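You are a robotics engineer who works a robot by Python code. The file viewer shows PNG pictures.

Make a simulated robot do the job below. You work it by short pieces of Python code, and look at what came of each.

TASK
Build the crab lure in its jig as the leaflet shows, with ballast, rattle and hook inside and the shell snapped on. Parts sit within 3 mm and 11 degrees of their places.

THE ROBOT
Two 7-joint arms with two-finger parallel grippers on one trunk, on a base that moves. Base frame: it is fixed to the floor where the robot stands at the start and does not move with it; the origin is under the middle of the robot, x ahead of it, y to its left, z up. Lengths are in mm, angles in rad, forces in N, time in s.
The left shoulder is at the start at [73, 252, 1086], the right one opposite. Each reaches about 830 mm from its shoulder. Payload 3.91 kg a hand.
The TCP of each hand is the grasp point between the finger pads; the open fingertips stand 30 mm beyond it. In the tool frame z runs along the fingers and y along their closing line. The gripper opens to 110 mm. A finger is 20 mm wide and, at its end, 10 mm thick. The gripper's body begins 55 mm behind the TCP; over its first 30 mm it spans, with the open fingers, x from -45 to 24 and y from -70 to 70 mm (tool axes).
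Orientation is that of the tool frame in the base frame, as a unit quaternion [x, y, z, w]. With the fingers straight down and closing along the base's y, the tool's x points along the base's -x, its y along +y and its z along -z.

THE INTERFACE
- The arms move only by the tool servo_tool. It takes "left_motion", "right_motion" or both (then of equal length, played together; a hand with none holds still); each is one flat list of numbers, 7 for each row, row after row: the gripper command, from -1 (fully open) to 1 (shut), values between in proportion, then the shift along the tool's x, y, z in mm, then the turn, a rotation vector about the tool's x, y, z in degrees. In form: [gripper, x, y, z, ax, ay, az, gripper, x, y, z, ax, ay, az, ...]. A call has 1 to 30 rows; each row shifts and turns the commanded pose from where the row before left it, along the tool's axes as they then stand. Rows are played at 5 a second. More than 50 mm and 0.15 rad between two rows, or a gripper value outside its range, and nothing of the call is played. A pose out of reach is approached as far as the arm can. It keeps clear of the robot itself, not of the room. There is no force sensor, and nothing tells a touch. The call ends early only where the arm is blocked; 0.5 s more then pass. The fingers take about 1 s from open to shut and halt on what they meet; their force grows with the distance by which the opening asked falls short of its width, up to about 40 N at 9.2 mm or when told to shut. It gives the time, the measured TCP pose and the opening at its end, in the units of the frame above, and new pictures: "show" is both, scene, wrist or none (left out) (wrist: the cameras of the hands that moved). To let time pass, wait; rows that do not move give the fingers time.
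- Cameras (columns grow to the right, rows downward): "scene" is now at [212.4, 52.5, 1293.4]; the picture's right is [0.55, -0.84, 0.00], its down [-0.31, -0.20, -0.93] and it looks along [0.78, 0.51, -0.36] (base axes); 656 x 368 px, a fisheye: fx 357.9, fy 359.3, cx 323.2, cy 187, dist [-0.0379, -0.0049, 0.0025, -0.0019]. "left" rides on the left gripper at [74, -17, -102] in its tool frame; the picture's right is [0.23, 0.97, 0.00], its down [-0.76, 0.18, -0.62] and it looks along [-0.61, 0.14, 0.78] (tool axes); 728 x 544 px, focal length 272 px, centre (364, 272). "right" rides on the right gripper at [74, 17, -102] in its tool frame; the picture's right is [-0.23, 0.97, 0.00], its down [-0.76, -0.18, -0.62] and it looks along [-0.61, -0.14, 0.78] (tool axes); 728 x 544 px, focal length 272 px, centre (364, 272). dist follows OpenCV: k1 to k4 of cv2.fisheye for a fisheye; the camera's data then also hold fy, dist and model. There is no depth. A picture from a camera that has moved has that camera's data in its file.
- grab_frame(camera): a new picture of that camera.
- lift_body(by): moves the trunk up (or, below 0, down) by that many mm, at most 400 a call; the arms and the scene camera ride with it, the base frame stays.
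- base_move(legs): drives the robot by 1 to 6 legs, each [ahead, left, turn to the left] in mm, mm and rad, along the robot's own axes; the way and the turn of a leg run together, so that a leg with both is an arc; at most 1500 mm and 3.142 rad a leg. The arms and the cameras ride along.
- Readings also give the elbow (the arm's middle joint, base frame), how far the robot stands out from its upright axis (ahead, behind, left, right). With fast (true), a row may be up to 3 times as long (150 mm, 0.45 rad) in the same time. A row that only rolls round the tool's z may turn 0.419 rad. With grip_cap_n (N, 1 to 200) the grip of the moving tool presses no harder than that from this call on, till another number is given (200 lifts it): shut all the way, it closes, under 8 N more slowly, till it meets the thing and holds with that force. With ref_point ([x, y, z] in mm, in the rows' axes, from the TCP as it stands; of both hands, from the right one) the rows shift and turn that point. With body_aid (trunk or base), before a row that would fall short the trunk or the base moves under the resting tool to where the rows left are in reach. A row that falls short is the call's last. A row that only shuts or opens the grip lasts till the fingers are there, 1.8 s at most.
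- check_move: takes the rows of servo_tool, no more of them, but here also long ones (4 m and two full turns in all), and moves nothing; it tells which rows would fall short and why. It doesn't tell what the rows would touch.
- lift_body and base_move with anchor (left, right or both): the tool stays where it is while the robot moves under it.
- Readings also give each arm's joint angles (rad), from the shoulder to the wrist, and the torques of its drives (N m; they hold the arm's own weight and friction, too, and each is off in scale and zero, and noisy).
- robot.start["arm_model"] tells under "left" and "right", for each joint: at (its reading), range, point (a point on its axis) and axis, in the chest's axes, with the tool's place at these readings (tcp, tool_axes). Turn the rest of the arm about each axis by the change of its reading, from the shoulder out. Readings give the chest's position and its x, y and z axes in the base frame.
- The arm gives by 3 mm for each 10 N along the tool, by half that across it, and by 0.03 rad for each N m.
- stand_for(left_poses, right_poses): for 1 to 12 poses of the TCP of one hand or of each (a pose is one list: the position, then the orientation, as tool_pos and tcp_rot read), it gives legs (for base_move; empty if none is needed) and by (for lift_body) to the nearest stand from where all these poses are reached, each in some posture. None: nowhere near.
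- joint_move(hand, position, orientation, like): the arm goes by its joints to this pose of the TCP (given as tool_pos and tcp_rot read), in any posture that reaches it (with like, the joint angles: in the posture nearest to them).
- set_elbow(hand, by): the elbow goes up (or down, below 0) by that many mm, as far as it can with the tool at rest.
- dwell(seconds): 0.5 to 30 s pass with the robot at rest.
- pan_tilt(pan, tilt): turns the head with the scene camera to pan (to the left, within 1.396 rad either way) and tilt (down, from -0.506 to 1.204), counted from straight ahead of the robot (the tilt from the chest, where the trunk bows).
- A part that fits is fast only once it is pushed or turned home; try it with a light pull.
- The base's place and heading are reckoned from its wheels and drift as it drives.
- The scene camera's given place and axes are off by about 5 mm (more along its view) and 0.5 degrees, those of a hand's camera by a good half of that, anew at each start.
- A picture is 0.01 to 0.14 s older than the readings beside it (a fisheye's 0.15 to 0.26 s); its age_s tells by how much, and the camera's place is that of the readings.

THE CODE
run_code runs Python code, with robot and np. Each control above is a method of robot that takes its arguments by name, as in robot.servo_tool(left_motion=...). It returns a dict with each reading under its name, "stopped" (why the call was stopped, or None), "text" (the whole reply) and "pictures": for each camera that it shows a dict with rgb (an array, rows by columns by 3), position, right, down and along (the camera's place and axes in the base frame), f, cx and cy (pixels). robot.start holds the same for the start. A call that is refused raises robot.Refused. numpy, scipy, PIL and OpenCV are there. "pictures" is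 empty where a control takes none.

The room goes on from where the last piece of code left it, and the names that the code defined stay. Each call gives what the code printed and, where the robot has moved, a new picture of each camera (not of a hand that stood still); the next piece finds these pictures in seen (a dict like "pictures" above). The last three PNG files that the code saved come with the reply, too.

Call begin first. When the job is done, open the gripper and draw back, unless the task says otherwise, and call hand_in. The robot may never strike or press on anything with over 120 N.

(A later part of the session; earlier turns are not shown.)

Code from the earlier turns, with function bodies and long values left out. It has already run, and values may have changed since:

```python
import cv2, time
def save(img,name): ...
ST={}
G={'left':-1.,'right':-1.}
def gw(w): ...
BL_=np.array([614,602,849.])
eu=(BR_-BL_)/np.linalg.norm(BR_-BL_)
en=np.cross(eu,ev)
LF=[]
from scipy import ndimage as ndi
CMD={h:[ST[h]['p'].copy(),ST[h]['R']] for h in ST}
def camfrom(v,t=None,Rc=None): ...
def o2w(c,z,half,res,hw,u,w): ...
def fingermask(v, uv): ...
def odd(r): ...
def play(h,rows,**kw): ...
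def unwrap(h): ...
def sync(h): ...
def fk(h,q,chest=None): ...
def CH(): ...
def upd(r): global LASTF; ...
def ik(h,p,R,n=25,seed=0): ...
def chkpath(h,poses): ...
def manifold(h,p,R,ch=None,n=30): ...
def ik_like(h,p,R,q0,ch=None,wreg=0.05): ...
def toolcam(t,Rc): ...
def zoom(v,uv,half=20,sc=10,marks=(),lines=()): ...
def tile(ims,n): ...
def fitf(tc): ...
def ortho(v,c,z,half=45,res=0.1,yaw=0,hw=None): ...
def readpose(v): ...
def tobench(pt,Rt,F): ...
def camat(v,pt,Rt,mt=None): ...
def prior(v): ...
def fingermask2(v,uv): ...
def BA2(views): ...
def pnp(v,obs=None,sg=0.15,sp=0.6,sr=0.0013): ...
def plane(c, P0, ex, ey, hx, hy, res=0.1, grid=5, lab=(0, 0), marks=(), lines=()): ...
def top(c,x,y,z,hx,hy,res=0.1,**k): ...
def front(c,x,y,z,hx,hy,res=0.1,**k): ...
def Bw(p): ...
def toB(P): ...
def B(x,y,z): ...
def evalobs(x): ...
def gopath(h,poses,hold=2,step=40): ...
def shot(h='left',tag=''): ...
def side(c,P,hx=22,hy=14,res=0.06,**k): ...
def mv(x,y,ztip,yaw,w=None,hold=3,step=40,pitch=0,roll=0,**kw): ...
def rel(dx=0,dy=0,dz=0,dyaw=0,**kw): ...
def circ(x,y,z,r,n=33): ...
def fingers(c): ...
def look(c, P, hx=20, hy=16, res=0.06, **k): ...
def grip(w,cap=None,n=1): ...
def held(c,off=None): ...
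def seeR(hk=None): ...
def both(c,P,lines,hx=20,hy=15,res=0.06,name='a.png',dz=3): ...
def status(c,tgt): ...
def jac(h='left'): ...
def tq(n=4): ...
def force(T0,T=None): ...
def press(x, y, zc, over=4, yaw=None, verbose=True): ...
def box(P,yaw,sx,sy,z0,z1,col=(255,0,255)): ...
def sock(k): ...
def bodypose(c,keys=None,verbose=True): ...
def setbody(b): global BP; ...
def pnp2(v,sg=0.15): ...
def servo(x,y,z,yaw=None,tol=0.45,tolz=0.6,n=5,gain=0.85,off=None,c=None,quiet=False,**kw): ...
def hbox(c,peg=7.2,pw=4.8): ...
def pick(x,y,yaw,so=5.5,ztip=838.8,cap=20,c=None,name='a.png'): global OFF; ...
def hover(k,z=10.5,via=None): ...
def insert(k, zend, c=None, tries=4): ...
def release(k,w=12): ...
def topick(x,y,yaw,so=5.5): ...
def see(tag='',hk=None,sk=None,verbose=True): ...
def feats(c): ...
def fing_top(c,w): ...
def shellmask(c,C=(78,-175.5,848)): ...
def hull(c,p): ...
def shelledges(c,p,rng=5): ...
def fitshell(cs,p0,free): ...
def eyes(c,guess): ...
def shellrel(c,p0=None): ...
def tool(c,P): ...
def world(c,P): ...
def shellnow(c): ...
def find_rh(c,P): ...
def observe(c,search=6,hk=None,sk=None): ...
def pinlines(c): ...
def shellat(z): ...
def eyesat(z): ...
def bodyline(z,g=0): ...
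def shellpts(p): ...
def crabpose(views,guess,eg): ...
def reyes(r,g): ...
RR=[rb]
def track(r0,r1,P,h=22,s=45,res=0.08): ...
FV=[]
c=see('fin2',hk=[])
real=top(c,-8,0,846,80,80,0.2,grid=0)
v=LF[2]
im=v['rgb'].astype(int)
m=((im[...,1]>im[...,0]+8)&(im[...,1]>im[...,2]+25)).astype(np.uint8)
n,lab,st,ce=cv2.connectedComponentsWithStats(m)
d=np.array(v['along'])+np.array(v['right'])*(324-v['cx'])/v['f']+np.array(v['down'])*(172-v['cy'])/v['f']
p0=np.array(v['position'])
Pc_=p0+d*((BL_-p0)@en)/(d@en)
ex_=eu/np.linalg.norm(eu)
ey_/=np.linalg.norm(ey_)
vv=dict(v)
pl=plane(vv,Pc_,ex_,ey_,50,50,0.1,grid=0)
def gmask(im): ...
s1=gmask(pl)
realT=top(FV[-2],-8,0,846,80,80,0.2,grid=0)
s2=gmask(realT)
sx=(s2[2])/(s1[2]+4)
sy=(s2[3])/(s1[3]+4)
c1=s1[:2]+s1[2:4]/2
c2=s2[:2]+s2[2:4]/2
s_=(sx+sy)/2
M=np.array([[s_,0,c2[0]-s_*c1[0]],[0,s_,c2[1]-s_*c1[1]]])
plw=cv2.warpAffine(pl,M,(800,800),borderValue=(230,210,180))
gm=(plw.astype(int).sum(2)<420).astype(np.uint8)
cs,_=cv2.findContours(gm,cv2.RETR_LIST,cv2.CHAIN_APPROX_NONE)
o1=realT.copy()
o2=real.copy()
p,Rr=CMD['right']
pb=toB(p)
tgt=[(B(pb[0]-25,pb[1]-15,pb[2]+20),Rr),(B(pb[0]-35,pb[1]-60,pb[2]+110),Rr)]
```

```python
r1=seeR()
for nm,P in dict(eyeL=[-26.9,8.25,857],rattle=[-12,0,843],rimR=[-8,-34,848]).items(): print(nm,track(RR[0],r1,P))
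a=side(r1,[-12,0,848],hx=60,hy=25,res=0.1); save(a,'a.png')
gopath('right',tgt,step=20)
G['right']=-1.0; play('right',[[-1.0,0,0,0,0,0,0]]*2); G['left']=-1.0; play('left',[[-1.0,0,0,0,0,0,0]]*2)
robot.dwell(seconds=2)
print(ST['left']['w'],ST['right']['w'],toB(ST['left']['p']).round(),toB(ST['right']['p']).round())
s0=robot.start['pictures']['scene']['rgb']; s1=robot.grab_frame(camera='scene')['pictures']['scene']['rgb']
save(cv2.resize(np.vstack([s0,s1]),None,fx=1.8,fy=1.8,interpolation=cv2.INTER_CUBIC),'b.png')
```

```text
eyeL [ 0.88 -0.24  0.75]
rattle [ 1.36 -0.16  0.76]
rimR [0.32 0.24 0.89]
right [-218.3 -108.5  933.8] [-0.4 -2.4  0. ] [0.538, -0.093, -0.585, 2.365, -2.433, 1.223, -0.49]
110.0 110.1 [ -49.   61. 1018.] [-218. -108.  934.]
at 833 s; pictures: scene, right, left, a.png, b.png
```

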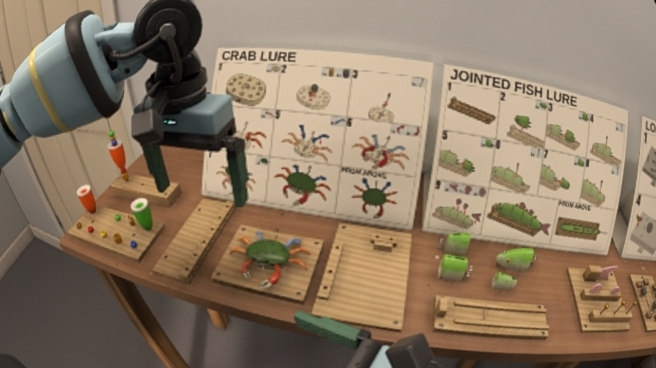

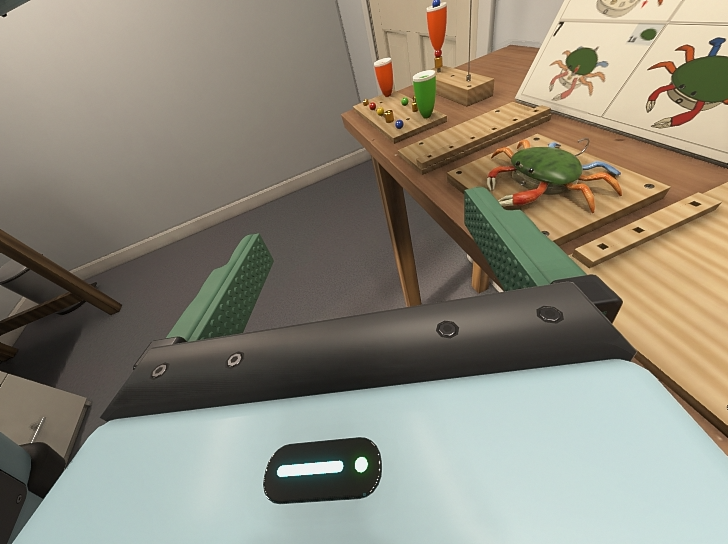

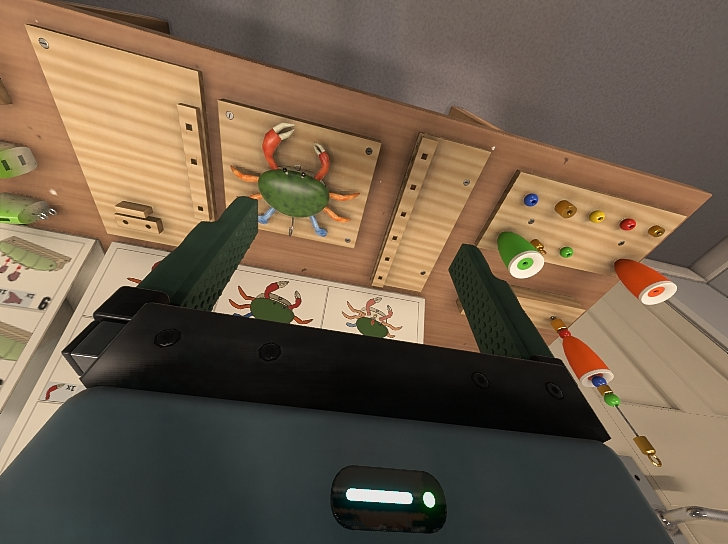

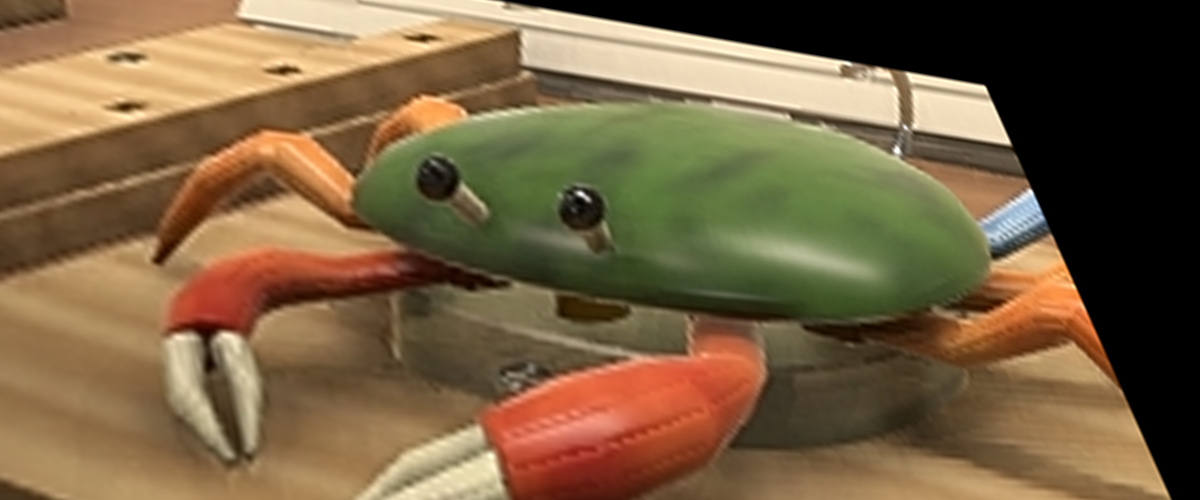

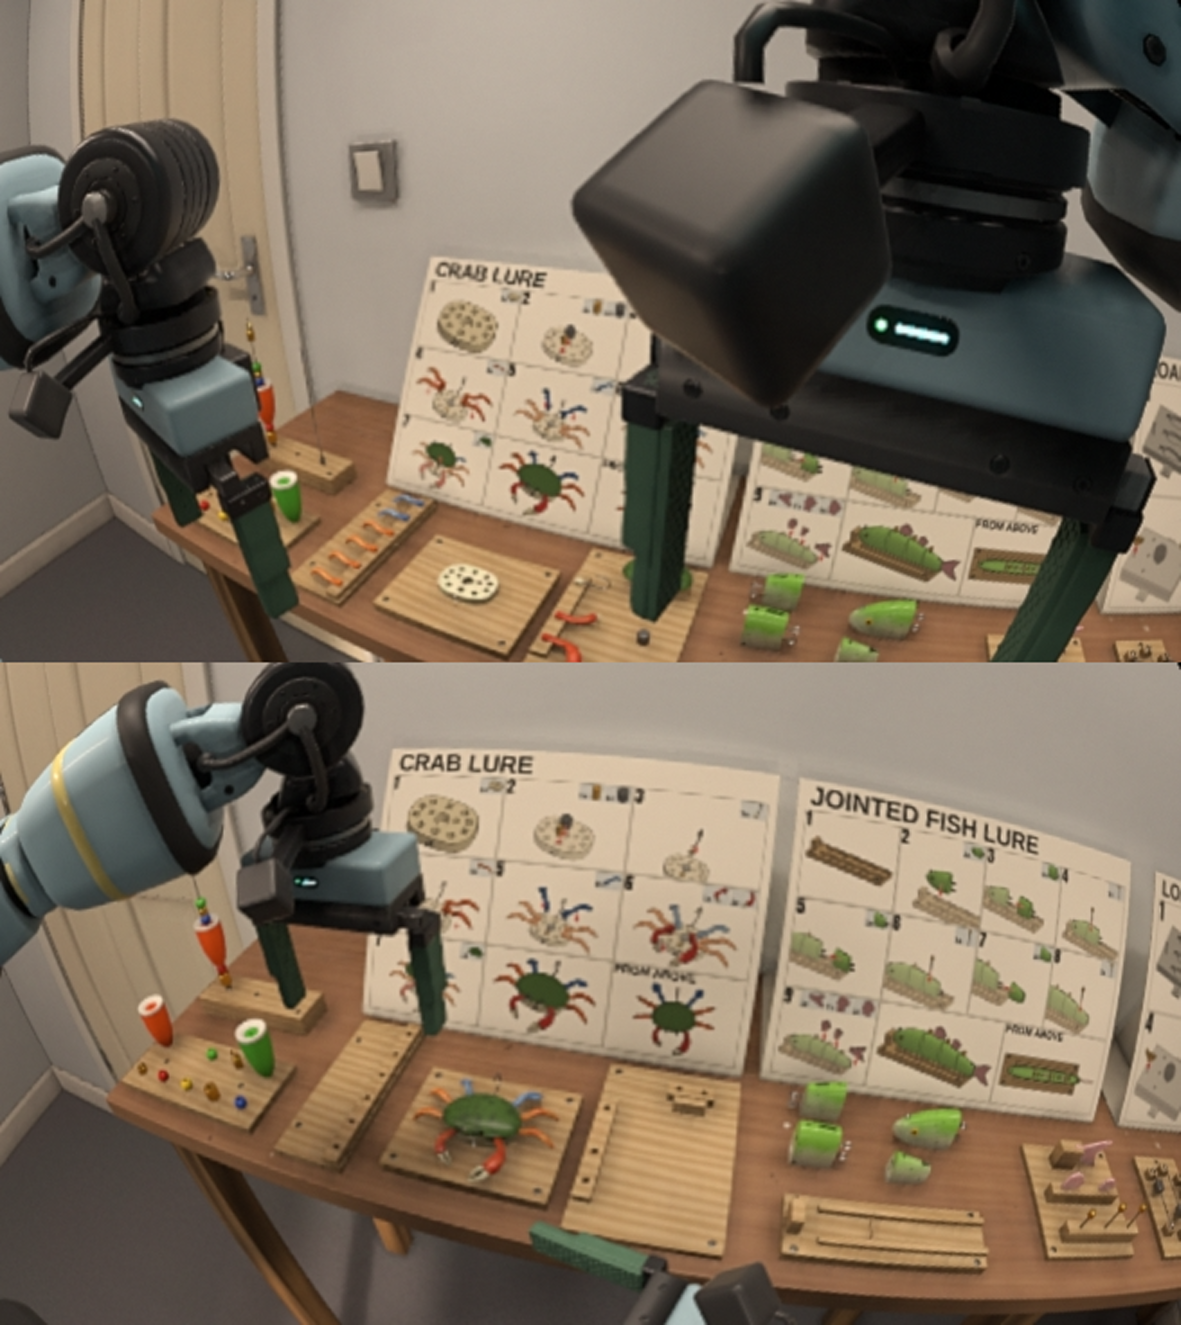

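```python
cs_=[see('w0',hk=[])]
for i in range(2):
    robot.dwell(seconds=10); cs_.append(see('w%d'%(i+1),hk=[]))
def trackT(c0,c1,P,h=6,s=4,res=0.1):
    a=cv2.cvtColor(top(c0,*P,h+s,h+s,res,grid=0),cv2.COLOR_RGB2GRAY).astype(np.float32); b=cv2.cvtColor(top(c1,*P,h+s,h+s,res,grid=0),cv2.COLOR_RGB2GRAY).astype(np.float32); n=int(s/res)
    cc=cv2.matchTemplate(b,a[n:-n,n:-n],cv2.TM_CCOEFF_NORMED); iy,ix=np.unravel_index(cc.argmax(),cc.shape); return np.round([-(iy-n)*res,-(ix-n)*res,cc.max()],2).tolist()
for nm,P in dict(bigclaw=(-52,-20,844),smallclaw=(-46,20,845),L1=(-11,58,842),R1=(-9,-58,842),padL=(42,34,843),eyes=(-27,0,857)).items():
    print(nm,[trackT(cs_[0],q,P) for q in cs_[1:]])
save(tile([top(q,-8,0,846,70,75,0.25,grid=0) for q in (cs_[0],cs_[-1])],2),'a.png')
```

```text
w0 tip [-49.4   61.91 988.42] yaw 0.21 tilt [-0.14 -0.18] cmd [-50  60 985] n (0, 9) rms 0.11 w 110.0 body [-0.38  0.39 -0.56]
w1 tip [-49.38  61.89 988.39] yaw 0.22 tilt [-0.15 -0.18] cmd [-50  60 985] n (0, 9) rms 0.13 w 110.0 body [-0.38  0.39 -0.56]
w2 tip [-49.4   61.93 988.42] yaw 0.21 tilt [-0.14 -0.19] cmd [-50  60 985] n (0, 9) rms 0.11 w 110.0 body [-0.38  0.39 -0.56]
bigclaw [[0.0, 0.0, 1.0], [0.0, 0.0, 1.0]]
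smallclaw [[0.0, 0.0, 1.0], [0.0, 0.0, 1.0]]
L1 [[0.0, 0.0, 1.0], [0.0, 0.0, 1.0]]
R1 [[0.0, 0.0, 1.0], [0.0, 0.0, 1.0]]
padL [[0.0, 0.0, 1.0], [0.0, 0.0, 1.0]]
eyes [[0.0, 0.0, 0.99], [0.0, 0.0, 1.0]]
at 853 s; pictures: scene, a.png
```

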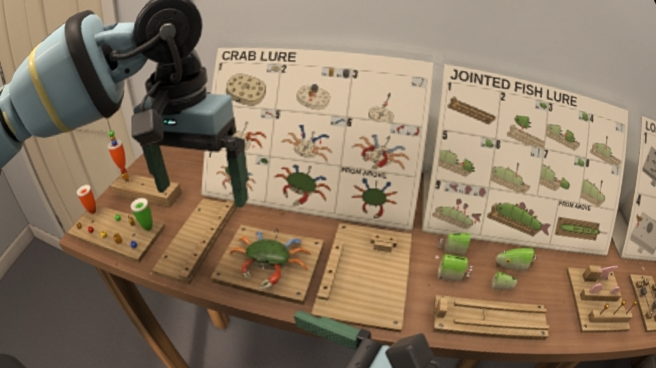

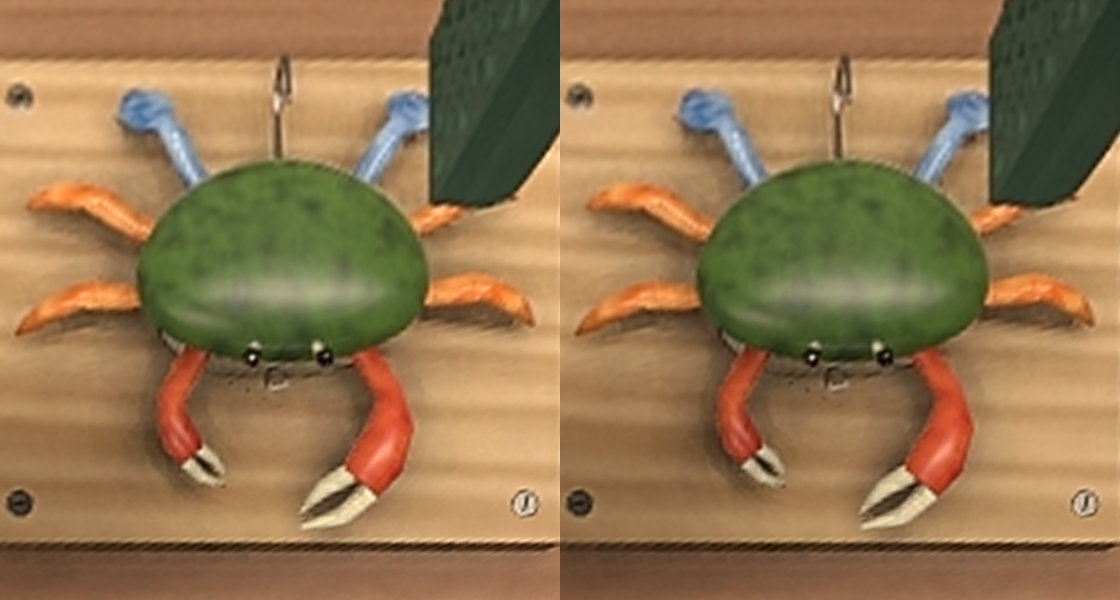

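Request:
hand_in()

```text
Handed in.
```

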